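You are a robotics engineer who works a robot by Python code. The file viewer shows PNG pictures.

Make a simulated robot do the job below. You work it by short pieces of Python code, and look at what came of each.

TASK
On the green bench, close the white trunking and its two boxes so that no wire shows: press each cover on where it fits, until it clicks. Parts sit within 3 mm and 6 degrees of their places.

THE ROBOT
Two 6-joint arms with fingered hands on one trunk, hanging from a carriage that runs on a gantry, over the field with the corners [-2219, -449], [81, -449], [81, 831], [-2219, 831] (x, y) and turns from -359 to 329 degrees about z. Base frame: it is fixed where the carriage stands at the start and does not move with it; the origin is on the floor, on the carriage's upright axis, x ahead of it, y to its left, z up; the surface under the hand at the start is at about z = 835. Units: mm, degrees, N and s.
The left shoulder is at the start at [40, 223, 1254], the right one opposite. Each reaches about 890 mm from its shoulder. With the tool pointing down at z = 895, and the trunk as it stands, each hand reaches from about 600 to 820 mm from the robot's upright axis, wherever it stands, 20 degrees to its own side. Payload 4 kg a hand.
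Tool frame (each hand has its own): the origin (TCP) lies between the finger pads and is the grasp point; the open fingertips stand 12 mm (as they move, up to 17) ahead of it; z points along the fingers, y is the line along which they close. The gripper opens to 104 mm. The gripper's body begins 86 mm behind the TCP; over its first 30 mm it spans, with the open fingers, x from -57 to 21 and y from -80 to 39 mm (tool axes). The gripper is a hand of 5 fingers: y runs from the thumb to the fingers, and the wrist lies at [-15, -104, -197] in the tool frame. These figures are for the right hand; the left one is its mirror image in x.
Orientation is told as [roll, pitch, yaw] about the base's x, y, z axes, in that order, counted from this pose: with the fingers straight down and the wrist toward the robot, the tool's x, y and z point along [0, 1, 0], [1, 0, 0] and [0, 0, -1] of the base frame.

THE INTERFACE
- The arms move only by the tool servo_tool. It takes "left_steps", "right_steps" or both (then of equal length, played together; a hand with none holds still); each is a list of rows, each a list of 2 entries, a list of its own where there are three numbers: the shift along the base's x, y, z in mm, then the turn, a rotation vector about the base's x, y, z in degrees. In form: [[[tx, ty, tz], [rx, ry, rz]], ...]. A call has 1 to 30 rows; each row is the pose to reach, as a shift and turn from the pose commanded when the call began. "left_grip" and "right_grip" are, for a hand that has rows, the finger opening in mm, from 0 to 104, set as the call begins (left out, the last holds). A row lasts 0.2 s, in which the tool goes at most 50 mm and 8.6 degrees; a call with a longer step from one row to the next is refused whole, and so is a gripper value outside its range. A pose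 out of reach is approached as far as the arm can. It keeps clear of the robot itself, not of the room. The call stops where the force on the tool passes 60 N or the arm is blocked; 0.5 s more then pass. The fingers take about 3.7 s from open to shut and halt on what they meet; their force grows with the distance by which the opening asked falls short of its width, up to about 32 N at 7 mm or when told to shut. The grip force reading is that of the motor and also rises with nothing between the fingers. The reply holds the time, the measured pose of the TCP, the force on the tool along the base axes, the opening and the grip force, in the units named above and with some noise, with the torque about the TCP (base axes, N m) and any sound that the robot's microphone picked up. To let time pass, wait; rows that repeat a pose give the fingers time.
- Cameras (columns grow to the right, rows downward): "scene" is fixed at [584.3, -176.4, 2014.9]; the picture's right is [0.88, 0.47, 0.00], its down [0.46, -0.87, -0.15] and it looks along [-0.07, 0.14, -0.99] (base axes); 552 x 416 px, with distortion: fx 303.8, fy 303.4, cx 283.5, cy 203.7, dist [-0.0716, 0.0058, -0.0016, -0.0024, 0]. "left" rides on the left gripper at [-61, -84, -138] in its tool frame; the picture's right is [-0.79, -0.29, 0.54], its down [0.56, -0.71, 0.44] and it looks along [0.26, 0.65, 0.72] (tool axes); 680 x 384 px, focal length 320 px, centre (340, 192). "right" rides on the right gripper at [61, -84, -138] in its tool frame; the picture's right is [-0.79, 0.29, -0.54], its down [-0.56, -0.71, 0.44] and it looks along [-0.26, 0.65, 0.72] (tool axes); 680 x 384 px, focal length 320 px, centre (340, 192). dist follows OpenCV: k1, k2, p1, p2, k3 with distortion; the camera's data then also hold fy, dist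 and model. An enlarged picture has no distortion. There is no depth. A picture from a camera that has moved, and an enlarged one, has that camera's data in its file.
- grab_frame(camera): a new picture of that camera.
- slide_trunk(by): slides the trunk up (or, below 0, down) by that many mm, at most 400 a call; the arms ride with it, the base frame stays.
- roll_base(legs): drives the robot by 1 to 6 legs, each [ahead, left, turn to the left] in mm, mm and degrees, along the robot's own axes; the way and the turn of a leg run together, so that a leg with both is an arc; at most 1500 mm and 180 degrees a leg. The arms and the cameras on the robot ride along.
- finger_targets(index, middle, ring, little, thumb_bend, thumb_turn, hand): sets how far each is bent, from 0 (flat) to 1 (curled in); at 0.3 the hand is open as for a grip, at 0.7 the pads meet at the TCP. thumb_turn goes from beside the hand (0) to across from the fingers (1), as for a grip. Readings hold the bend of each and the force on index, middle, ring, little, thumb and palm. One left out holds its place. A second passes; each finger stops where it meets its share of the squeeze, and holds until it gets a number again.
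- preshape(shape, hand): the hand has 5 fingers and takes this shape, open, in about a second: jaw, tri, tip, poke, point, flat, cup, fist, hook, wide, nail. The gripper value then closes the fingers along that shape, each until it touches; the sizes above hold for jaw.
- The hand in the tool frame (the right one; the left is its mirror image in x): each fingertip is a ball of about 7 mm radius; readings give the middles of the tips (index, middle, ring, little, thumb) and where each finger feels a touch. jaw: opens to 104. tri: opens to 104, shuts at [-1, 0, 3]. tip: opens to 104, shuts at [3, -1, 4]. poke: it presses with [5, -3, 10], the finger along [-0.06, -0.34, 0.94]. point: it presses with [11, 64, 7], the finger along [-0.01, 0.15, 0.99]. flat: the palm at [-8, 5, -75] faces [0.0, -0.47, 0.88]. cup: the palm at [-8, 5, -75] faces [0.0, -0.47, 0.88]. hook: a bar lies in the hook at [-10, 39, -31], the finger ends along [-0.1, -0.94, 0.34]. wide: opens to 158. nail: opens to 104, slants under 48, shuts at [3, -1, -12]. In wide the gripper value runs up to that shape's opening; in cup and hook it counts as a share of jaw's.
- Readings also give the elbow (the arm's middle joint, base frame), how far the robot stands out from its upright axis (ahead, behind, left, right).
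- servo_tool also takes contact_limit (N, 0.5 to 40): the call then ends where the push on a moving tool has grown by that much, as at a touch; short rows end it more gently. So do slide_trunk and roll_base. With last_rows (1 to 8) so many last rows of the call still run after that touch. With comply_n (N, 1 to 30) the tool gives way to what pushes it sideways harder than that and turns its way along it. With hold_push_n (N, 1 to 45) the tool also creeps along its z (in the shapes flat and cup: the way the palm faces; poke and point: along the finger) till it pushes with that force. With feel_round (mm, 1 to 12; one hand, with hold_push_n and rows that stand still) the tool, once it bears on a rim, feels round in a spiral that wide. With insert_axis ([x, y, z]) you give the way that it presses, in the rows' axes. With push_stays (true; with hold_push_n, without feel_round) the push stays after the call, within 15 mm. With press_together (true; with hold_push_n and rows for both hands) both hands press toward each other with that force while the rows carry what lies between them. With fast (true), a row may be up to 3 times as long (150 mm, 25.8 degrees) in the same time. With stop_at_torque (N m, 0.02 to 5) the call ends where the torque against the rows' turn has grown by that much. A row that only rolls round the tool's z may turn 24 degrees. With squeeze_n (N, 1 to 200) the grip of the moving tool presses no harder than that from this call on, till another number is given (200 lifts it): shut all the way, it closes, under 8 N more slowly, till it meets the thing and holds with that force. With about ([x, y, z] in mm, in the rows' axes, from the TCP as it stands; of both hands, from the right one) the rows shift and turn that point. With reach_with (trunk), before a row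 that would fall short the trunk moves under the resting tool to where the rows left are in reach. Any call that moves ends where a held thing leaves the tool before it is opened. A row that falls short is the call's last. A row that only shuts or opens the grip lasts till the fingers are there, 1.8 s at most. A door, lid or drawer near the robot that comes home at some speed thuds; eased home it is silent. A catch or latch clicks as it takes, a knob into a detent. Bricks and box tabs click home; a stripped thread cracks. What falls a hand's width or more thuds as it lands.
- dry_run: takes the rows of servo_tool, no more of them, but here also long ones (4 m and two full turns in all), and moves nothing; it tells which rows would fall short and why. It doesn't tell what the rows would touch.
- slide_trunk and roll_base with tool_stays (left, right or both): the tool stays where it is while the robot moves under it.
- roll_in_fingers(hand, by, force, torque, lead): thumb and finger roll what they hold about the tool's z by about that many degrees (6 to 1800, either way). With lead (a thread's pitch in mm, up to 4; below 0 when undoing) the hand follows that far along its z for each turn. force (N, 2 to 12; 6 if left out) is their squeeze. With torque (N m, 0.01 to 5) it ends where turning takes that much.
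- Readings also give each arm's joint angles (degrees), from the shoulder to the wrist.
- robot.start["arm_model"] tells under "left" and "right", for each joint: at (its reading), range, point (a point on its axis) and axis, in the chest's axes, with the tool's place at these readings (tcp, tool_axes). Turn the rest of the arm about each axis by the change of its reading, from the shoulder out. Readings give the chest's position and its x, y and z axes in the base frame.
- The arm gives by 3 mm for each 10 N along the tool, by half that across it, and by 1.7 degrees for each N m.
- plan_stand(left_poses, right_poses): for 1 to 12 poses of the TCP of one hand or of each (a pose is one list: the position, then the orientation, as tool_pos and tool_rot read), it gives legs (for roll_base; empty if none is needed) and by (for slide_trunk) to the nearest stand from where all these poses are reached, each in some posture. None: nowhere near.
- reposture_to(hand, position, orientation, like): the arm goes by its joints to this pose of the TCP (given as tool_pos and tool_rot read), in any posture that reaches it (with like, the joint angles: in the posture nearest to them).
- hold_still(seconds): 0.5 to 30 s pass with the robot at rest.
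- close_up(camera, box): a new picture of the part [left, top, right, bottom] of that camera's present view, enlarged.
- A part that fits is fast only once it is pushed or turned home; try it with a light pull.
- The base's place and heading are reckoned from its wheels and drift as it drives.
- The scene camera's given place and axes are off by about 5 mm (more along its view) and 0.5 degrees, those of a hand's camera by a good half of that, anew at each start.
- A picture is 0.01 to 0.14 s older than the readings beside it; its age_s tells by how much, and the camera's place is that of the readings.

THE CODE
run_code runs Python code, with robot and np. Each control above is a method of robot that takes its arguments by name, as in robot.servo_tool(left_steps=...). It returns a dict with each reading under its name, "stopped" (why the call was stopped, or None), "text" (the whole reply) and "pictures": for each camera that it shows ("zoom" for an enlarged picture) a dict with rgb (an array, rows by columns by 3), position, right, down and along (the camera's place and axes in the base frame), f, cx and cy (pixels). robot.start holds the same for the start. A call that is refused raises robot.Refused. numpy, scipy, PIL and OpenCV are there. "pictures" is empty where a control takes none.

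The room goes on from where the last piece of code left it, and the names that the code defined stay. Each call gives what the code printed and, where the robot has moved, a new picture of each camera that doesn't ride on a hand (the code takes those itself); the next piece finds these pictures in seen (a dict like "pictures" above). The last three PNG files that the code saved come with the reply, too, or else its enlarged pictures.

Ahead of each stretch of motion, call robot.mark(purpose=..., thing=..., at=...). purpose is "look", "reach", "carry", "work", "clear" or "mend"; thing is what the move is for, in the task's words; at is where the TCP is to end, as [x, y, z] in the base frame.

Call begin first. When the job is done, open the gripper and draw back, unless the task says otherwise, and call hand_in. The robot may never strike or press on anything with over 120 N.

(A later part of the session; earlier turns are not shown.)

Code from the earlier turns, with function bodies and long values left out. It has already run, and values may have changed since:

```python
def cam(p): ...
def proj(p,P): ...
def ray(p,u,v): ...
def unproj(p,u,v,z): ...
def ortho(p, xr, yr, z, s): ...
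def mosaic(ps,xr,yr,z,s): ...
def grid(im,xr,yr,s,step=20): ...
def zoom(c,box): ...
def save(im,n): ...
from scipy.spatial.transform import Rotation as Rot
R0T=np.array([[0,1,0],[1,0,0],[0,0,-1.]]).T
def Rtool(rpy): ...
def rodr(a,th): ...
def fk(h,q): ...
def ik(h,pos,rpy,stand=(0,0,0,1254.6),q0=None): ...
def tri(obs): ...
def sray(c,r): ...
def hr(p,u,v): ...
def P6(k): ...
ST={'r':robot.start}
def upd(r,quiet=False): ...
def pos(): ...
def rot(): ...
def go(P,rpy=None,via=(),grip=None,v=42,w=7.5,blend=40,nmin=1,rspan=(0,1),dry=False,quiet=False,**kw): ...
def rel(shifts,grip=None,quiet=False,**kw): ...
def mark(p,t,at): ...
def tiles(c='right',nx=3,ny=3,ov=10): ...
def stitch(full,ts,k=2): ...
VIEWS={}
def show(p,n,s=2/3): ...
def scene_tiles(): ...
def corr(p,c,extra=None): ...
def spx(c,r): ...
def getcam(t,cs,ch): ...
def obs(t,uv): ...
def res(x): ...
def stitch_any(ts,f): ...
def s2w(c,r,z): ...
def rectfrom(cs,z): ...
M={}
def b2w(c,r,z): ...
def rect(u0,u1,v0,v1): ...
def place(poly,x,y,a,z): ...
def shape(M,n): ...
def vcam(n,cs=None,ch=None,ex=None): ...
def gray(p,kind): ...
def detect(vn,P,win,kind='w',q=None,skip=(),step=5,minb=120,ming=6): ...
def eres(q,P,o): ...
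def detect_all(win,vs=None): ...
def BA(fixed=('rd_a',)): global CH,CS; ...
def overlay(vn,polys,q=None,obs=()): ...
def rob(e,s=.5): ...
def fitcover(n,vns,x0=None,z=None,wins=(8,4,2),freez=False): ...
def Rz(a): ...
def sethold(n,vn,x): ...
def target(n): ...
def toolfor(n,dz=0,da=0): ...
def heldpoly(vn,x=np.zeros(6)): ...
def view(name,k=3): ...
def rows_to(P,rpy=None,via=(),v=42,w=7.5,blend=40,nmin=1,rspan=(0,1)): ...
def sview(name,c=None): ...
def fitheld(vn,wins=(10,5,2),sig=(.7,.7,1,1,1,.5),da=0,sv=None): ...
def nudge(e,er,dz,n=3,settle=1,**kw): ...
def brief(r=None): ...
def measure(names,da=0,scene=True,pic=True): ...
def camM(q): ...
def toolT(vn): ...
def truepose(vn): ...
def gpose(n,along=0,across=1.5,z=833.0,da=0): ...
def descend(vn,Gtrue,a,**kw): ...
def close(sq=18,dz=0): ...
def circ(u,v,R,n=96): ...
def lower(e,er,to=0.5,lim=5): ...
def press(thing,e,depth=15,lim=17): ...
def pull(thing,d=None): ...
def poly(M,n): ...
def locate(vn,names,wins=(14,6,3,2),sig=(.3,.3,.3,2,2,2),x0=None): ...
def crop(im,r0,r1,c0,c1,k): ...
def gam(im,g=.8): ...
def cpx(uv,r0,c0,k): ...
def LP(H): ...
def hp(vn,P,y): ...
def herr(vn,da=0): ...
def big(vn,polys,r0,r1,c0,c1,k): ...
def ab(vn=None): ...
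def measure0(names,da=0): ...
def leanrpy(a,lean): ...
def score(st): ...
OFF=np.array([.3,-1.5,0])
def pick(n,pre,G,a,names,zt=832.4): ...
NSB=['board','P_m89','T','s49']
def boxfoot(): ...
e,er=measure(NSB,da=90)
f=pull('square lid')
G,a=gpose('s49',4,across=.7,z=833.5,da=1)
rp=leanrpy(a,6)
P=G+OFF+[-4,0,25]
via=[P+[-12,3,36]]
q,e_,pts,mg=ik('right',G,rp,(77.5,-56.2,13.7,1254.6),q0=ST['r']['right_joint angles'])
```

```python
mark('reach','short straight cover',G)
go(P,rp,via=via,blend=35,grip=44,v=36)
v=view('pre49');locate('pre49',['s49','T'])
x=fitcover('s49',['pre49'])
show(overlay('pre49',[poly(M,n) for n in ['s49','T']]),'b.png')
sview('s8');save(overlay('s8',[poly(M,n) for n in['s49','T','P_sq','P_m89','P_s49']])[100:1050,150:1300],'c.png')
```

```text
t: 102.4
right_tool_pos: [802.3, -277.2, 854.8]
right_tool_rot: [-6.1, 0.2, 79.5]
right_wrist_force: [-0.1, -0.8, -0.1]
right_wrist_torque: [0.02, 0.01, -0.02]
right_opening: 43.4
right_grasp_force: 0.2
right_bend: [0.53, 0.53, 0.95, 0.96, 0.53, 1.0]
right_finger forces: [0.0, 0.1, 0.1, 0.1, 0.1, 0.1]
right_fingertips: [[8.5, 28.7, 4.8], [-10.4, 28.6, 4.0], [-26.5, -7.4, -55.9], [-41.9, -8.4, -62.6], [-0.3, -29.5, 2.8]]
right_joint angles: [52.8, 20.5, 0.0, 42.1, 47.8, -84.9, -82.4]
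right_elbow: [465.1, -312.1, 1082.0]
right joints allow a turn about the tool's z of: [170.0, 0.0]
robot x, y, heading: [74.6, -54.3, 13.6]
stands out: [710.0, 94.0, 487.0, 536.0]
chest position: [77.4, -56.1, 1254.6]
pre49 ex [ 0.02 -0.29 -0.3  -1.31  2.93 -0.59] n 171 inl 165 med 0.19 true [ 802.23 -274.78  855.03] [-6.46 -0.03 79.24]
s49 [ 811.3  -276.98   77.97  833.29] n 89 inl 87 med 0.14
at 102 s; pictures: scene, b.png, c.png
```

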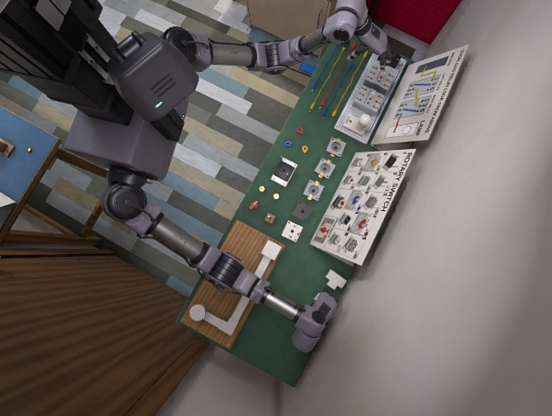

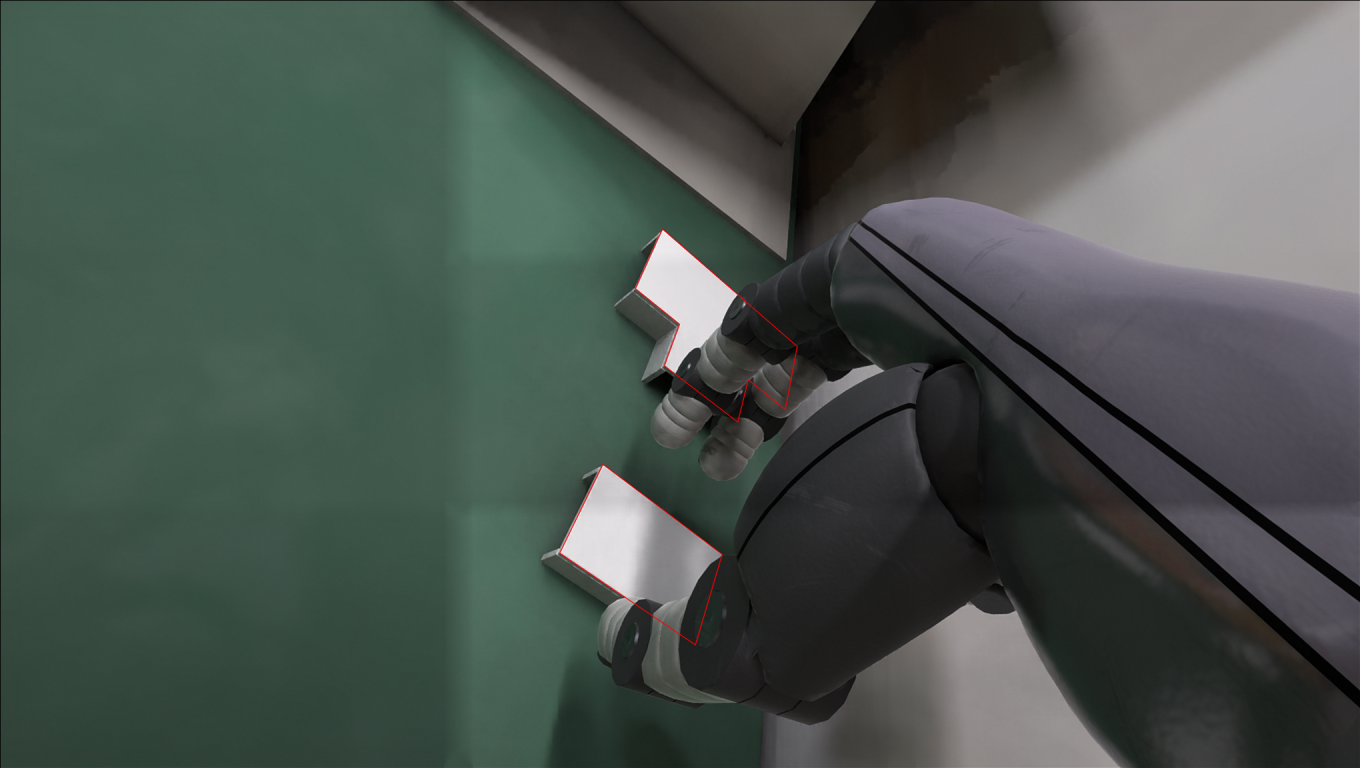

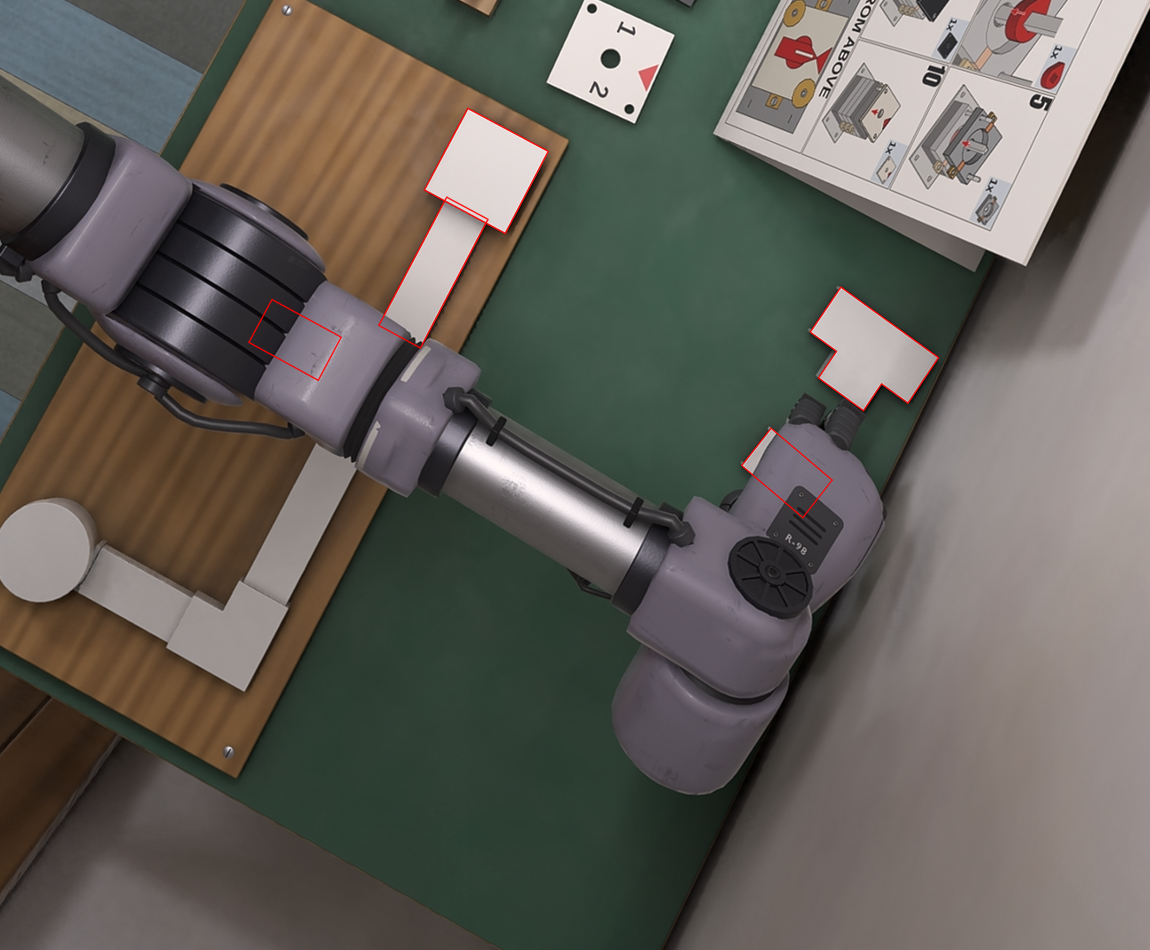

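```python
pick('s49','pre49',G+[0,0,.2],rp,['T'],zt=833.3)
P,rpy=toolfor('s49',19);print(P,rpy)
for dz in(70,85,100,115):
    for zz in(853,875,905,833+dz):
        q,e_,pts,mg=ik('right',[P[0],P[1],zz],rpy,(77.5,-56.2,13.7,1254.6+dz),q0=[20,30,0,80,20,-70,-60]);print(dz,zz,q,round(e_,1),pts[3],round(mg))
```

```text
t: 103.9
right_tool_pos: [807.1, -277.2, 834.1]
right_tool_rot: [-6.2, 0.1, 79.3]
right_wrist_force: [0.1, 0.4, 0.2]
right_wrist_torque: [0.0, 0.0, 0.01]
right_opening: 43.4
right_grasp_force: 0.0
right_finger forces: [0.0, 0.1, 0.0, 0.1, 0.0, 0.0]
ats49 ex [ 0.44  0.06 -0.1  -0.18  1.98 -1.95] n 89 inl 85 med 0.07 true [ 807.71 -274.8   832.89] [-6.12 -0.32 79.44]
s49 [ 811.43 -276.71   77.95  833.29] n 83 inl 53 med 0.19
tcp in cover frame [ 1.09  4.03 -0.4 ]
t: 106.1
right_tool_pos: [810.2, -276.4, 838.6]
right_tool_rot: [-5.9, -0.1, 78.8]
right_wrist_force: [-1.0, 1.4, 8.9]
right_mean force: [-1.15, 0.69, 8.39]
right_wrist_torque: [0.08, -0.01, -0.02]
right_opening: 17.0
right_grasp_force: 18.4
right_finger forces: [11.2, 8.5, 0.0, 0.0, 21.2, 0.1]
right_touch: [[7.7, 10.3, 9.7], [-14.1, 11.8, 9.6], -, -, [-4.6, -17.4, 10.6]]
helds49 ex [ 0.43 -0.07 -0.09  0.7   3.23 -1.29] n 103 inl 97 med 0.1 true [ 810.78 -273.59  838.13] [-5.7  -0.68 78.9 ]
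s49 [ 814.03 -274.62   82.89  833.29] n 35 inl 32 med 0.1
in tool [-2.89 -0.45  5.15]
[ 491.5  -347.67  878.34] [-5.7  -0.68 86.13]
70 853 [-25.06  60.3    0.   115.57  84.48 -53.56 -64.99] 0.0 [ 196.44 -564.39 1157.39] 28
70 875 [-28.34  68.36   0.   118.62  88.66 -47.37 -62.4 ] 0.0 [ 212.28 -582.08 1198.58] 25
70 905 [-41.7   95.65   0.   121.66 110.12 -22.41 -67.63] 0.0 [ 294.12 -585.36 1329.79] 22
70 903 [-38.5   89.41   0.   121.83 102.84 -28.16 -63.6 ] 0.0 [ 271.54 -592.56 1303.02] 22
85 853 [-23.35  55.94   0.   113.33  82.29 -56.51 -67.04] 0.0 [ 189.47 -551.85 1150.71] 31
85 875 [-25.98  62.6    0.   116.57  85.65 -51.88 -64.1 ] 0.0 [ 200.58 -570.17 1184.03] 27
85 905 [-31.82  76.17   0.   120.52  93.06 -40.62 -61.35] 0.0 [ 231.15 -592.17 1253.78] 23
85 918 [-38.5   89.41   0.   121.83 102.84 -28.16 -63.6 ] 0.0 [ 271.54 -592.56 1318.02] 22
100 853 [-21.85  52.16   0.   110.98  80.41 -58.81 -69.22] 0.0 [ 184.47 -539.35 1147.44] 33
100 875 [-24.12  57.89   0.   114.39  83.27 -55.23 -66.06] 0.0 [ 192.44 -557.71 1175.34] 30
100 905 [-28.34  68.36   0.   118.62  88.66 -47.37 -62.4 ] 0.0 [ 212.28 -582.08 1228.58] 25
100 933 [-38.5   89.41   0.   121.83 102.84 -28.16 -63.6 ] 0.0 [ 271.54 -592.56 1333.02] 22
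115 853 [-20.49  48.81   0.   108.5   78.76 -60.61 -71.49] 0.0 [ 181.   -527.04 1146.77] 35
115 875 [-22.53  53.86   0.   112.09  81.25 -57.81 -68.19] 0.0 [ 186.6  -545.16 1170.6 ] 32
115 905 [-25.98  62.6    0.   116.57  85.65 -51.88 -64.1 ] 0.0 [ 200.58 -570.17 1214.03] 27
115 948 [-38.5   89.41   0.   121.83 102.84 -28.16 -63.6 ] 0.0 [ 271.54 -592.56 1348.02] 22
at 106 s; pictures: scene, a.png
```

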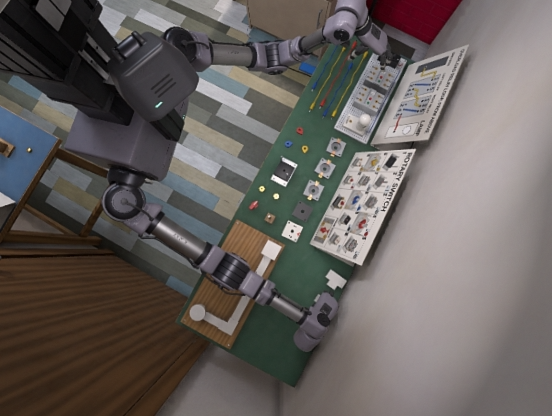

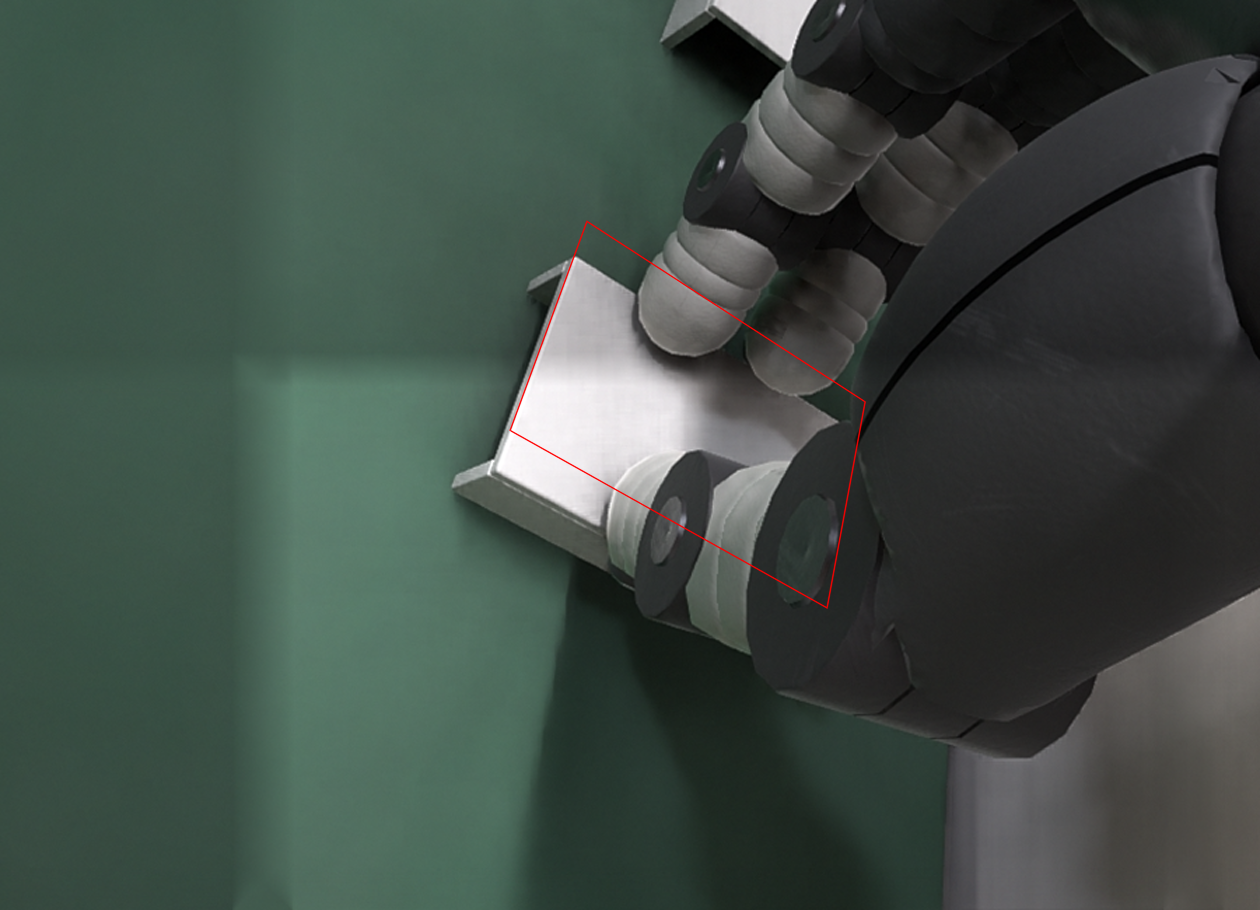

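```python
x=fitcover('s49',['helds49'],x0=[813.5,-280.5,82],wins=(20,10,4,2))
mark('mend','short straight cover',[809,-279,833])
d=np.r_[Rot.from_matrix(Rtool(leanrpy(81,2))@Rtool(rp).T).as_rotvec(degrees=True)]
rel([np.r_[0,-.5,1,d*.2],np.r_[0,-2,1,d*.7],np.r_[0,-3,.5,d],np.r_[0,-3,.5,d]],grip=44,quiet=True);brief()
v=view('re49');locate('re49',['T'],sig=(.15,.15,.15,2,2,1))
x=fitcover('s49',['re49'],x0=x[:3],wins=(20,10,4,2));t,_=truepose('re49');print('tcp in cover frame',Rz(x[2]).T@(t-[x[0],x[1],x[3]]))
save(big('re49',[place(shape(M,'s49')[0],*x),poly(M,'T')],300,1100,600,1400,1.4),'a.png')
sview('s9');save(overlay('s9',[place(shape(M,'s49')[0],*x)])[300:950,650:1300],'c.png')
```

```text
s49 [ 813.4  -279.66   82.83  833.29] n 57 inl 48 med 0.11
t: 107.2
right_tool_pos: [806.2, -277.4, 836.2]
right_tool_rot: [-5.1, 0.1, 79.6]
right_wrist_force: [-0.2, 0.0, -0.4]
right_wrist_torque: [0.0, -0.01, -0.01]
right_opening: 46.8
right_grasp_force: 0.2
right_finger forces: [0.0, 0.0, 0.0, 0.0, 0.0, 0.0]
right hand out of reach, approached as far as the arm can: row 3 (row 3: the arm is stretched; short by 4.0 mm and 4.0 degrees)
re49 ex [ 0.29 -0.05 -0.12 -0.61  3.36 -1.75] n 89 inl 84 med 0.14 true [ 806.36 -274.45  835.81] [-5.05 -0.11 79.58]
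s49 [ 810.51 -282.44   82.21  833.29] n 87 inl 66 med 0.13
tcp in cover frame [7.36 5.19 2.52]
at 107 s; pictures: scene, a.png, c.png
```

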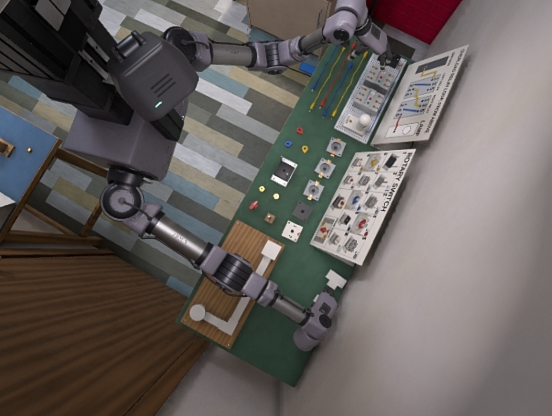

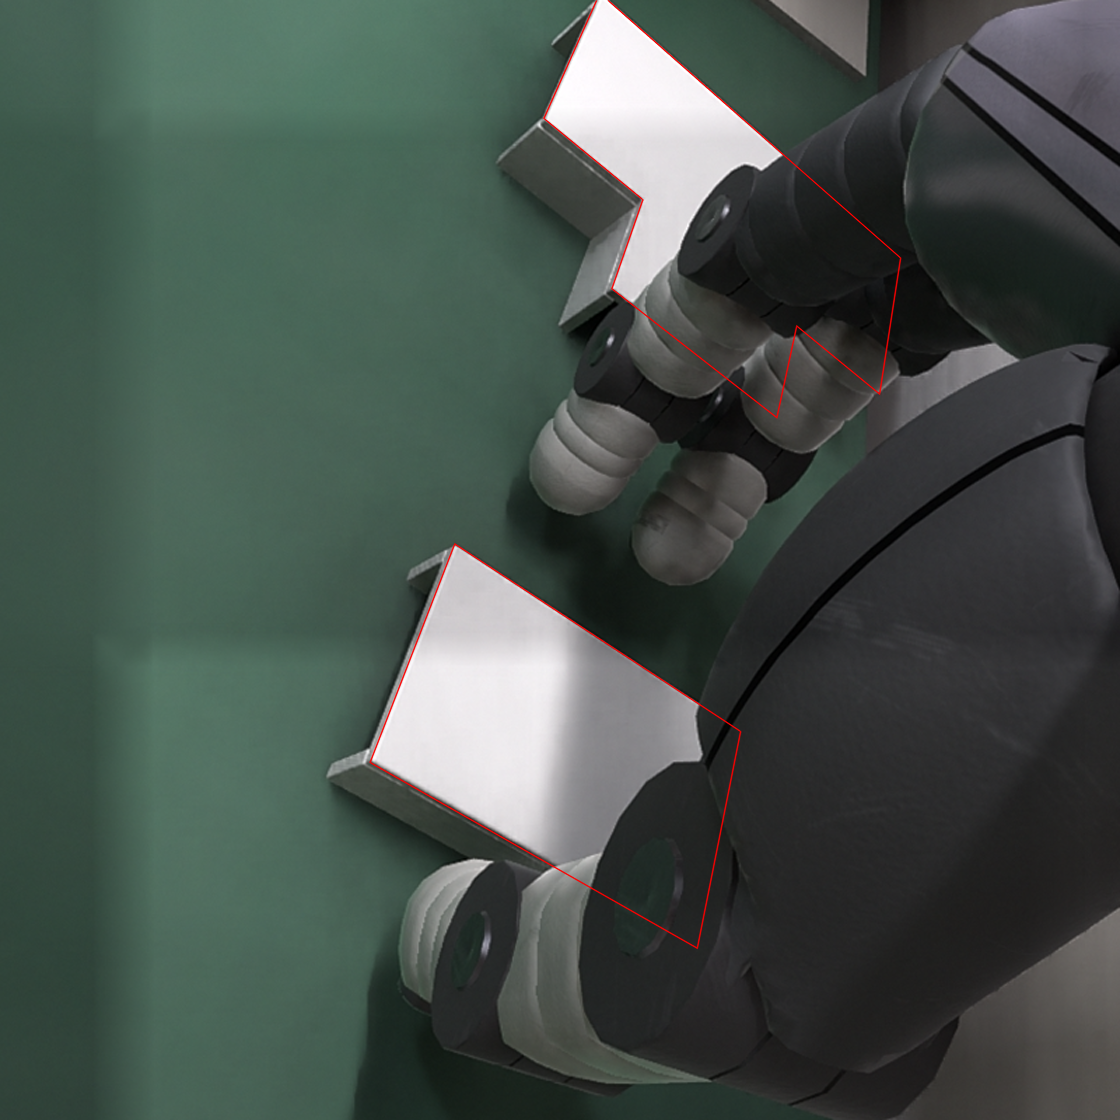

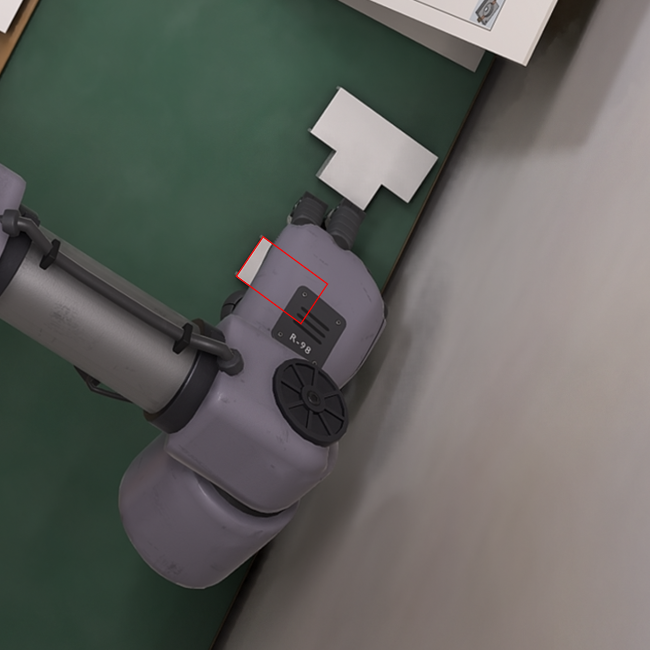

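```python
x=fitcover('s49',['re49','s9'],x0=x[:3],wins=(4,2));M['s49_x'],M['s49_y'],M['s49_a']=x[:3]
G,a=gpose('s49',4,across=.7,z=833,da=.5);rp=leanrpy(a,1);print(G,rp,ST['r']['right_joint angles'])
GT,aT=gpose('T',27.5,across=.7,z=834)
for dz in(0,-40,-60,-80,-100):
    st=(77.5,-56.2,13.7,1254.6+dz)
    q,e_,pts,mg=ik('right',G+[0,-2.5,0],rp,st,q0=ST['r']['right_joint angles']);print(dz,q,round(e_,1),pts[3],pts[5])
    q,e_,pts,mg=ik('right',GT+[0,-2.5,0],[0,0,aT],st,q0=ST['r']['right_joint angles']);print('   T',q,round(e_,1),pts[3],pts[5])
for dz in(-60,0,30,60,90):
    st=(77.5,-56.2,13.7,1254.6+dz)
    for zz in(853,880,900):
        q,e_,pts,mg=ik('right',[491,-349,zz],leanrpy(91,1),st,q0=[20,30,0,80,20,-70,-60]);print(dz,zz,q,round(e_,1),pts[3],round(mg))
```

```text
s49 [ 810.5  -282.44   82.23  833.29] n 100 inl 79 med 0.12
[ 806.62 -281.24  833.  ] [-1.    0.   82.73] [65.1, 19.3, 0.0, 15.5, 45.4, -76.2, -93.6]
0 [ 63.3   19.62   0.    18.93  45.6  -79.85 -93.01] 14.1 [ 491.05 -303.88 1136.02] [ 784.72 -384.04 1034.82]
   T [ 64.55  10.56   0.    18.14  41.65 -77.14 -85.12] 2.4 [ 493.48 -249.27 1136.55] [ 794.56 -282.69 1031.94]
-40 [ 66.86  20.08   0.    18.91  44.65 -84.41 -90.98] 6.0 [ 497.41 -304.99 1115.43] [ 796.09 -386.9  1032.11]
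   T [ 75.9   10.74   0.     2.    40.62 -74.55 -88.8 ] 1.5 [ 510.06 -246.3  1161.59] [ 800.27 -283.18 1030.87]
-60 [ 68.67  20.27   0.    18.89  44.16 -86.58 -89.96] 2.6 [ 500.2  -305.39 1105.37] [ 801.03 -388.02 1031.13]
   T [ 77.65  10.86   0.     2.    40.07 -76.68 -87.64] 5.1 [ 511.52 -246.64 1151.88] [ 805.52 -283.6  1030.08]
-80 [ 67.61  20.6    0.    24.48  44.64 -90.52 -86.77] 0.0 [ 498.37 -307.75 1079.9 ] [ 804.72 -388.81 1030.49]
   T [ 57.9   11.57   0.    45.72  42.25 -93.47 -71.11] 0.0 [ 478.56 -259.04 1021.07] [ 798.04 -283.   1031.25]
-100 [ 65.08  21.09   0.    32.95  45.87 -94.82 -82.43] 0.0 [ 493.73 -311.73 1046.76] [ 804.72 -388.82 1030.49]
   T [ 58.25  11.77   0.    48.66  42.52 -96.03 -69.02] 0.0 [ 479.55 -259.98 1003.07] [ 798.04 -283.   1031.25]
-60 853 [-29.68 102.89   0.   119.58 128.23 -39.76 -73.4 ] 16.6 [ 311.08 -574.02 1246.32] 24
-60 880 [-24.26 102.14   0.   120.08 127.52 -45.7  -69.52] 23.9 [ 304.53 -576.62 1248.16] 24
-60 900 [-20.34 101.9    0.   120.44 127.58 -49.7  -66.99] 28.2 [ 300.43 -577.93 1250.63] 24
0 853 [-27.56  82.23   0.   120.03 103.88 -47.3  -64.65] 0.0 [ 255.08 -593.35 1199.4 ] 24
0 880 [-37.19 105.9    0.   118.71 133.02 -30.85 -80.88] 5.3 [ 326.32 -565.68 1311.42] 25
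0 900 [-32.42 103.59   0.   119.32 129.18 -36.58 -75.67] 12.4 [ 315.32 -571.99 1306.65] 25
30 853 [-21.87  67.62   0.   116.93  93.49 -59.2  -64.4 ] 0.0 [ 224.41 -577.41 1151.79] 27
30 880 [-26.68  80.21   0.   119.78 102.3  -49.05 -64.27] 0.0 [ 250.22 -592.62 1218.74] 24
30 900 [-40.22 108.44   0.   118.   138.17 -27.32 -85.99] 1.3 [ 337.21 -558.38 1348.19] 26
60 853 [-18.8   58.32   0.   113.09  87.45 -65.62 -67.09] 0.0 [ 209.76 -554.88 1133.8 ] 31
60 880 [-21.5   66.55   0.   116.57  92.78 -59.99 -64.6 ] 0.0 [ 222.53 -575.29 1176.14] 27
60 900 [-24.45  74.7    0.   118.82  98.28 -53.65 -63.82] 0.0 [ 238.04 -588.21 1219.45] 25
90 853 [-16.45  51.13   0.   108.7   82.81 -69.71 -70.74] 0.0 [ 201.4  -531.29 1128.98] 35
90 880 [-18.55  57.52   0.   112.68  86.94 -66.12 -67.42] 0.0 [ 208.69 -552.53 1159.84] 31
90 900 [-20.4   63.24   0.   115.34  90.63 -62.36 -65.39] 0.0 [ 217.03 -567.94 1188.85] 29
at 107 s; pictures: none, as the robot has not moved
```

```python
mark('mend','short straight cover',G)
upd(robot.slide_trunk(by=-90,tool_stays='right'))
v=view('re49b');locate('re49b',['T'],sig=(.15,.15,.15,2,2,1));sview('s9')
x=fitcover('s49',['re49b','s9'],x0=x[:3],wins=(12,6,4,2));t,_=truepose('re49b');print('tcp in cover frame',Rz(x[2]).T@(t-[x[0],x[1],x[3]]))
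M['s49_x'],M['s49_y'],M['s49_a']=x[:3];locate('re49b',['T','s49'],sig=(.15,.15,.15,2,2,1))
save(big('re49b',[place(shape(M,'s49')[0],*x),poly(M,'T')],300,1100,600,1400,1.4),'a.png')
G,a=gpose('s49',4,across=.7,z=833,da=.5);rp=leanrpy(a,2)
go(G+[0,-2.7,-3],rp,dry=True)
```

```text
t: 108.2
right_tool_pos: [807.3, -277.8, 837.8]
right_tool_rot: [-5.1, 0.2, 79.6]
right_wrist_force: [0.3, -0.9, -0.4]
right_wrist_torque: [0.03, 0.02, -0.01]
right_opening: 46.2
right_grasp_force: 0.1
right_bend: [0.53, 0.53, 0.95, 0.97, 0.52, 1.0]
right_finger forces: [0.1, 0.0, 0.0, 0.1, 0.0, 0.1]
right_fingertips: [[8.3, 29.6, 3.8], [-10.9, 28.9, 4.6], [-26.6, -6.8, -55.5], [-41.6, -10.1, -61.9], [1.4, -30.9, 3.0]]
right_joint angles: [74.7, 19.4, 0.0, 1.2, 43.4, -72.9, -97.8]
right_elbow: [506.7, -297.4, 1176.4]
right hand out of reach, approached as far as the arm can: row 1
robot x, y, heading: [74.6, -54.3, 13.6]
stands out: [715.0, 94.0, 487.0, 542.0]
chest position: [77.1, -55.0, 1229.8]
re49b ex [ 0.17 -0.01 -0.06  0.17  3.08 -1.52] n 91 inl 79 med 0.13 true [ 807.16 -275.05  837.14] [-5.11 -0.05 79.54]
s49 [ 810.43 -282.61   82.14  833.29] n 99 inl 83 med 0.12
tcp in cover frame [7.04 4.28 3.85]
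re49b ex [-0.1  -0.1  -0.16 -0.26  2.59 -0.64] n 173 inl 162 med 0.17 true [ 806.73 -275.53  838.02] [-5.25  0.19 79.45]
1 right hand would fall short: row 1 (row 1: the arm is stretched; short by 6.0 mm and 3.0 degrees; the last pose is in reach with the trunk moved by -50.0 mm; with reach_with the robot looks for a place from which the rows are in reach)
right fingertips at the last pose, as now bent (base frame): [[802.0, -254.0, 825.0], [820.0, -256.0, 826.0], [829.0, -294.0, 885.0], [845.0, -299.0, 893.0], [802.0, -314.0, 826.0]]
at 108 s; pictures: scene, a.png
```

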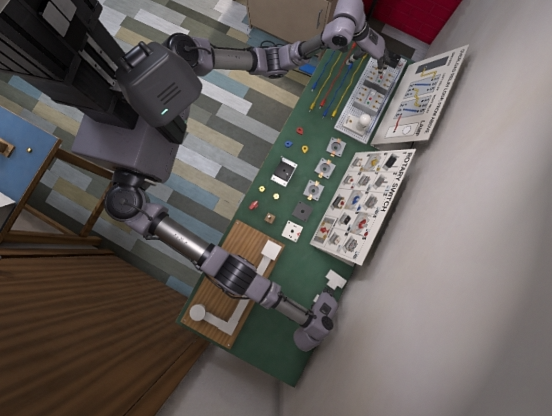

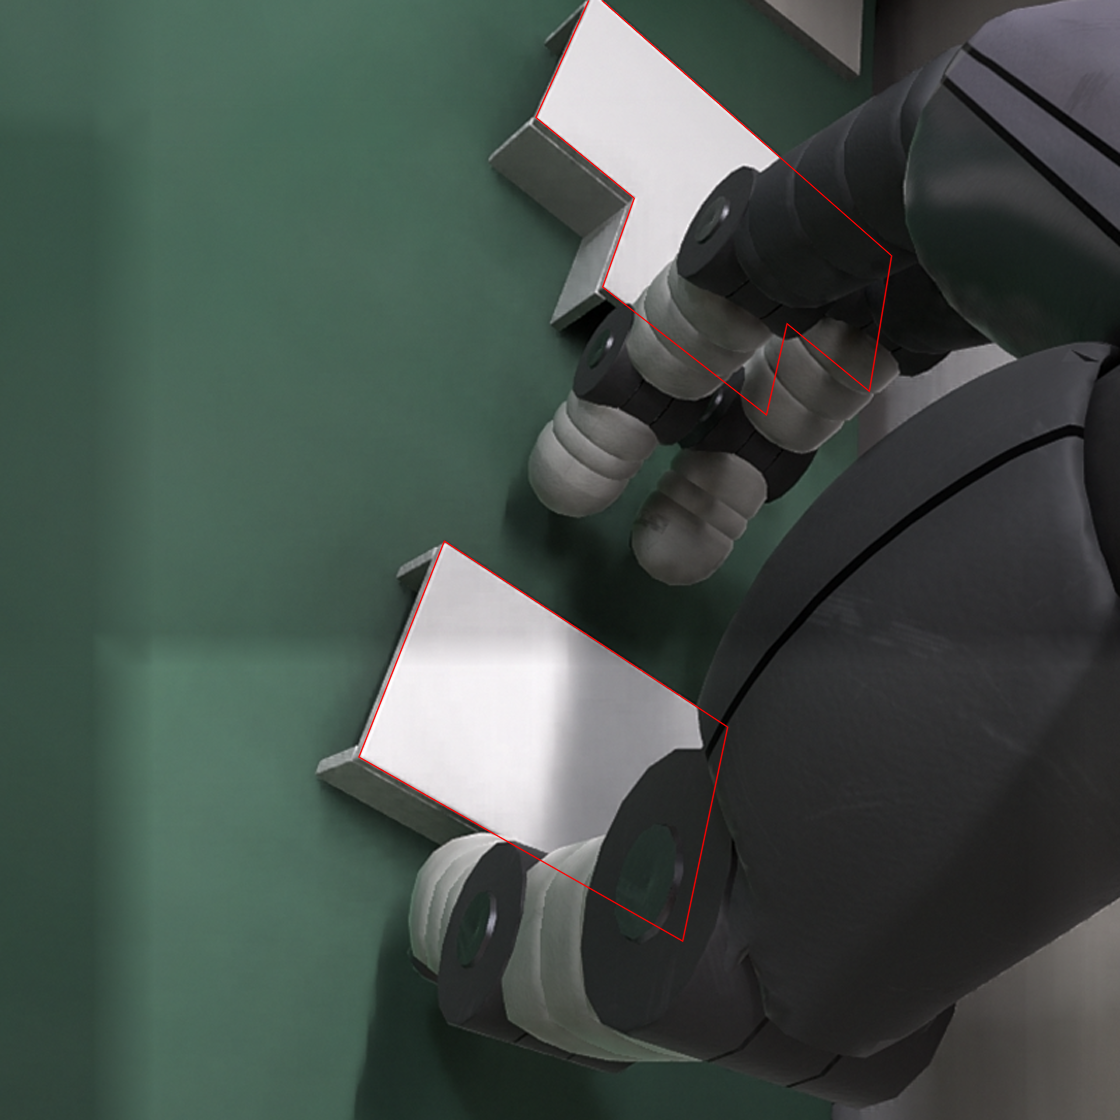

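```python
st=(77.1,-55.0,13.7,1229.8);q0=np.array(ST['r']['right_joint angles'])
Pr=G+[-3,-2.7,28]
q1,e_,pts,mg=ik('right',Pr,rp,st,q0=[55,20,0,45,46,-85,-82]);print(q1,e_)
Rb=Rz(st[2]);c=np.array([st[0],st[1],st[3]])
for u in np.linspace(0,1,9):
    p,R,_=fk('right',q0+(q1-q0)*u);p=Rb@p+c;R=Rb@R
    print(round(u,2),p,Rot.from_matrix(R@R0T.T).as_euler('xyz',degrees=True),'edge x',round((p+R@[-58,25,-70])[0],1),'thumb',p+R@[0,-30,3])
for dz in(0,-30,-50,-70):
    print(dz,ik('right',G+[0,-2.7,-2],rp,(*st[:3],st[3]+dz),q0=q1)[:2])
```

```text
[ 66.42  20.5    0.    21.81  45.02 -86.8  -89.79] 2.895475278673719e-13
0.0 [ 806.69 -278.28  837.39] [-5.05  0.25 79.49] edge x 862.1 thumb [ 801.48 -307.84  834.53]
0.12 [ 807.64 -278.96  840.15] [-4.68  0.07 79.8 ] edge x 863.4 thumb [ 802.57 -308.54  837.2 ]
0.25 [ 808.2  -279.66  842.98] [-4.3  -0.07 80.14] edge x 864.3 thumb [ 803.29 -309.25  839.96]
0.38 [ 808.38 -280.37  845.87] [-3.93 -0.16 80.5 ] edge x 864.8 thumb [ 803.63 -309.98  842.8 ]
0.5 [ 808.17 -281.09  848.82] [-3.55 -0.21 80.88] edge x 865.0 thumb [ 803.61 -310.73  845.71]
0.62 [ 807.59 -281.82  851.81] [-3.17 -0.23 81.29] edge x 864.7 thumb [ 803.21 -311.49  848.7 ]
0.75 [ 806.62 -282.57  854.84] [-2.78 -0.19 81.72] edge x 864.1 thumb [ 802.44 -312.26  851.75]
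0.88 [ 805.27 -283.33  857.91] [-2.39 -0.12 82.17] edge x 863.2 thumb [ 801.31 -313.06  854.85]
1.0 [ 803.56 -284.1   861.  ] [-2.    0.   82.64] edge x 861.8 thumb [ 799.82 -313.87  858.  ]
0 (array([ 65.25,  20.06,   0.  ,  18.94,  45.23, -82.1 , -92.46]), np.float64(7.345009894070621))
-30 (array([ 67.96,  20.36,   0.  ,  18.91,  44.48, -85.44, -90.92]), np.float64(1.7847585565201316))
-50 (array([ 64.93,  20.84,   0.  ,  28.3 ,  45.55, -90.46, -86.22]), np.float64(2.906668840646994e-13))
-70 (array([ 63.22,  21.31,   0.  ,  35.15,  46.47, -94.16, -82.49]), np.float64(3.6217390587568067e-13))
at 108 s; pictures: none, as the robot has not moved
```

```python
rp=leanrpy(a,2.5);Pr=G+[-1,-2.7,66]
q1,e_,pts,mg=ik('right',Pr,rp,st,q0=[55,20,0,45,46,-85,-82]);print(q1,e_)
ex_=[]
for u in np.linspace(0,1,9):
    p,R,_=fk('right',q0+(q1-q0)*u);p=Rb@p+c;R=Rb@R;ex_.append(round((p+R@[-58,25,-70])[0],1))
print(ex_)
Pr=G+[-7,-2.7,60];rq=leanrpy(a,4)
q1,e_,pts,mg=ik('right',Pr,rq,st,q0=[55,20,0,45,46,-85,-82]);print(q1,e_)
ex_=[]
for u in np.linspace(0,1,9):
    p,R,_=fk('right',q0+(q1-q0)*u);p=Rb@p+c;R=Rb@R;ex_.append(round((p+R@[-58,25,-70])[0],1))
print(ex_)
assert max(ex_)<869
mark('mend','short straight cover',Pr)
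upd(robot.reposture_to(hand='right',position=[float(v_) for v_ in Pr],orientation=[float(v_) for v_ in rq],like=[float(v_) for v_ in q1]))
```

```text
[ 61.59  21.47   0.    37.86  47.07 -94.41 -81.77] 4.164389144747349e-13
[np.float64(862.1), np.float64(866.5), np.float64(869.7), np.float64(871.7), np.float64(872.4), np.float64(871.9), np.float64(870.2), np.float64(867.3), np.float64(863.2)]
[ 56.31  22.11   0.    46.56  49.04 -95.14 -79.3 ] 6.382457190776229e-13
[np.float64(862.1), np.float64(867.5), np.float64(871.2), np.float64(873.0), np.float64(873.1), np.float64(871.3), np.float64(867.7), np.float64(862.4), np.float64(855.3)]
Traceback (most recent call last):
  File "code77", line 14, in <module>
    assert max(ex_)<869
           ^^^^^^^^^^^^
AssertionError
at 108 s; pictures: none, as the robot has not moved
```

```python
def simj(Pr,rq):
    q1,e_,pts,mg=ik('right',Pr,rq,st,q0=[55,20,0,45,46,-85,-82]);ex_=[];zz=[]
    for u in np.linspace(0,1,9):
        p,R,_=fk('right',q0+(q1-q0)*u);p=Rb@p+c;R=Rb@R;ex_.append((p+R@[-58,25,-70])[0]);zz.append(p[2])
    return q1,max(ex_),np.array(zz)
for dx,dz,ln in[(-3,12,6),(-4,20,5),(-3,30,4),(-3,20,6),(-2,40,3)]:
    q1,mx,zz=simj(G+[dx,-2.7,dz],leanrpy(a,ln));print(dx,dz,ln,q1,round(mx,1),zz)
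qq=vcam('s9');print('hand edge seen',unproj(qq,650+386,300+315,905),unproj(qq,650+386,300+315,925))
save(crop(VIEWS['s9']['rgb'],450,850,850,1150,2.5),'c.png')
```

```text
-3 12 6 [ 56.03  21.1    0.    38.53  48.1  -87.46 -86.18] 868.9 [837.39 837.53 837.95 838.62 839.53 840.64 841.94 843.4  845.  ]
-4 20 5 [ 56.89  21.18   0.    38.38  47.95 -88.88 -85.26] 868.9 [837.39 838.61 840.09 841.81 843.74 845.85 848.11 850.5  853.  ]
-3 30 4 [ 58.87  21.15   0.    36.51  47.44 -89.96 -84.96] 869.2 [837.39 840.   842.84 845.88 849.08 852.42 855.88 859.41 863.  ]
-3 20 6 [ 55.6   21.31   0.    40.75  48.31 -88.71 -84.87] 870.0 [837.39 838.47 839.87 841.54 843.46 845.6  847.93 850.4  853.  ]
-2 40 3 [ 61.09  21.09   0.    34.15  46.82 -90.86 -84.85] 869.4 [837.39 841.38 845.57 849.91 854.39 858.96 863.6  868.29 873.  ]
hand edge seen [ 861.44 -265.05  905.  ] [ 856.46 -263.47  925.  ]
at 108 s; pictures: c.png
```

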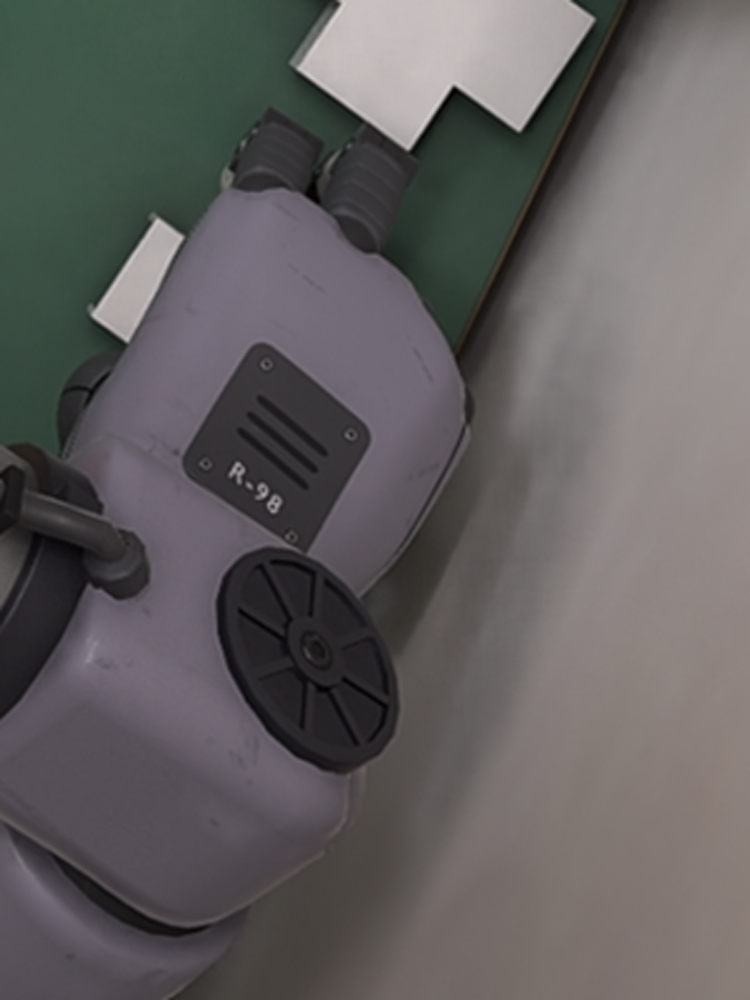

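```python
Pr=G+[-3,-2.7,27];rq=leanrpy(a,4);q1,mx,zz=simj(Pr,rq);print(q1,mx)
mark('mend','short straight cover',Pr)
upd(robot.reposture_to(hand='right',position=[float(v_) for v_ in Pr],orientation=[float(v_) for v_ in rq],like=[float(v_) for v_ in q1]))
assert ST['r']['right_joint angles'][3]>26 and not ST['r']['stopped']
upd(robot.slide_trunk(by=-70,tool_stays='right'))
v=view('re49c');locate('re49c',['T','s49'],sig=(.15,.15,.15,2,2,1));sview('s9')
x=fitcover('s49',['re49c','s9'],x0=x[:3],wins=(12,6,4,2));t,_=truepose('re49c');print('tcp in cover frame',Rz(x[2]).T@(t-[x[0],x[1],x[3]]))
save(big('re49c',[place(shape(M,'s49')[0],*x),poly(M,'T')],300,1100,600,1400,1.4),'a.png')
rp=leanrpy(a,2.5);go(G+[0,-2.7,-5],rp,dry=True)
```

```text
[ 59.09  21.07   0.    35.58  47.33 -89.45 -85.49] 868.7440266753878
t: 109.8
right_tool_pos: [803.5, -283.7, 859.5]
right_tool_rot: [-4.2, 0.0, 82.3]
right_wrist_force: [-0.9, 1.4, 0.1]
right_wrist_torque: [0.02, 0.01, -0.01]
right_opening: 46.2
right_grasp_force: 0.0
right_bend: [0.53, 0.53, 0.95, 0.97, 0.52, 1.0]
right_finger forces: [0.0, 0.1, 0.1, 0.0, 0.0, 0.1]
right_fingertips: [[8.3, 29.6, 3.8], [-10.9, 28.9, 4.6], [-26.6, -6.8, -55.5], [-41.6, -10.1, -61.9], [1.4, -30.9, 3.0]]
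right_joint angles: [58.4, 21.2, 0.0, 36.7, 47.6, -89.5, -84.8]
right_elbow: [479.4, -312.0, 1089.4]
robot x, y, heading: [74.6, -54.3, 13.6]
stands out: [711.0, 94.0, 487.0, 549.0]
chest position: [78.1, -55.5, 1229.0]
t: 111.6
right_tool_pos: [803.6, -283.5, 859.5]
right_tool_rot: [-4.0, 0.1, 82.4]
right_wrist_force: [1.0, 0.6, -0.7]
right_wrist_torque: [0.0, -0.03, 0.0]
right_opening: 46.2
right_grasp_force: 0.1
right_bend: [0.53, 0.53, 0.95, 0.97, 0.52, 1.0]
right_finger forces: [0.0, 0.1, 0.0, 0.0, 0.1, 0.0]
right_fingertips: [[8.3, 29.6, 3.8], [-10.9, 28.9, 4.6], [-26.6, -6.8, -55.5], [-41.6, -10.1, -61.9], [1.4, -30.9, 3.0]]
right_joint angles: [58.3, 22.6, 0.0, 49.2, 49.2, -98.5, -76.2]
right_elbow: [477.7, -323.6, 1018.0]
robot x, y, heading: [74.6, -54.3, 13.6]
stands out: [712.0, 94.0, 487.0, 546.0]
chest position: [76.8, -56.2, 1161.2]
re49c ex [-0.04 -0.14 -0.26 -0.68  2.09  0.23] n 169 inl 161 med 0.17 true [ 802.76 -281.9   860.39] [-4.17 -0.   82.16]
s49 [ 810.44 -282.61   82.17  833.29] n 109 inl 102 med 0.12
tcp in cover frame [-0.34  7.7  27.1 ]
1 every row is in reach
right fingertips at the last pose, as now bent (base frame): [[802.0, -255.0, 824.0], [820.0, -257.0, 825.0], [829.0, -295.0, 885.0], [844.0, -300.0, 892.0], [802.0, -315.0, 825.0]]
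at 112 s; pictures: scene, a.png
```

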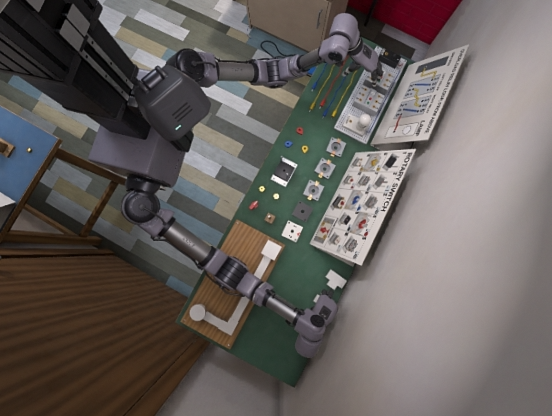

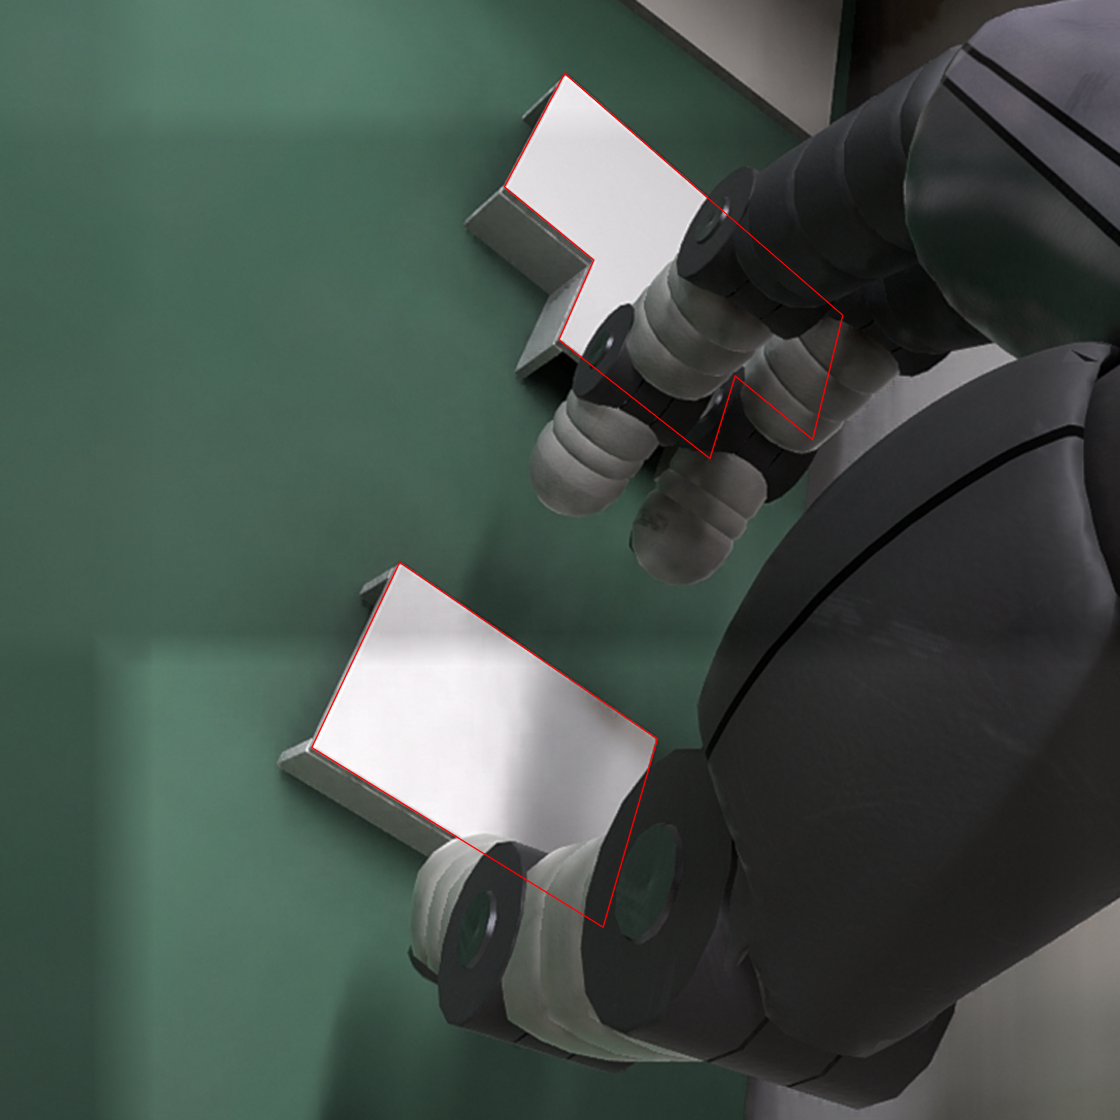

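```python
G,a=gpose('s49',4.5,across=.7,z=831.6,da=.5);rp=leanrpy(a,2.5)
mark('mend','short straight cover',G)
t,r_=truepose('re49c');d=G-t;rv=Rot.from_matrix(Rtool(rp)@toolT('re49c')[0].T).as_rotvec(degrees=True)
rel([np.r_[d[:2]*min(1,u*1.4),d[2]*u,rv*min(1,u*1.4)] for u in(.17,.34,.51,.68,.83,.93,.98,1,1)],contact_limit=3,quiet=True);brief()
v=view('re49d');locate('re49d',['T','s49'],sig=(.15,.15,.15,2,2,1))
x=fitcover('s49',['re49d'],x0=x[:3],wins=(12,6,4,2));t,_=truepose('re49d');print('tcp in cover frame',Rz(x[2]).T@(t-[x[0],x[1],x[3]]))
save(big('re49d',[place(shape(M,'s49')[0],*x),poly(M,'T')],300,1100,600,1400,1.4),'a.png')
```

```text
t: 113.8
right_tool_pos: [806.7, -283.4, 832.8]
right_tool_rot: [-2.2, 0.0, 82.9]
right_wrist_force: [0.9, -0.7, 0.5]
right_wrist_torque: [0.02, 0.01, -0.04]
right_opening: 46.2
right_grasp_force: 0.1
right_finger forces: [0.3, 0.0, 0.1, 0.1, 0.1, 0.1]
re49d ex [-0.04 -0.07 -0.17 -1.29  1.77  1.04] n 175 inl 168 med 0.18 true [ 806.57 -281.23  832.17] [-2.26 -0.17 82.7 ]
s49 [ 810.44 -282.61   82.18  833.29] n 90 inl 86 med 0.16
tcp in cover frame [ 0.84  4.01 -1.12]
at 114 s; pictures: scene, a.png
```

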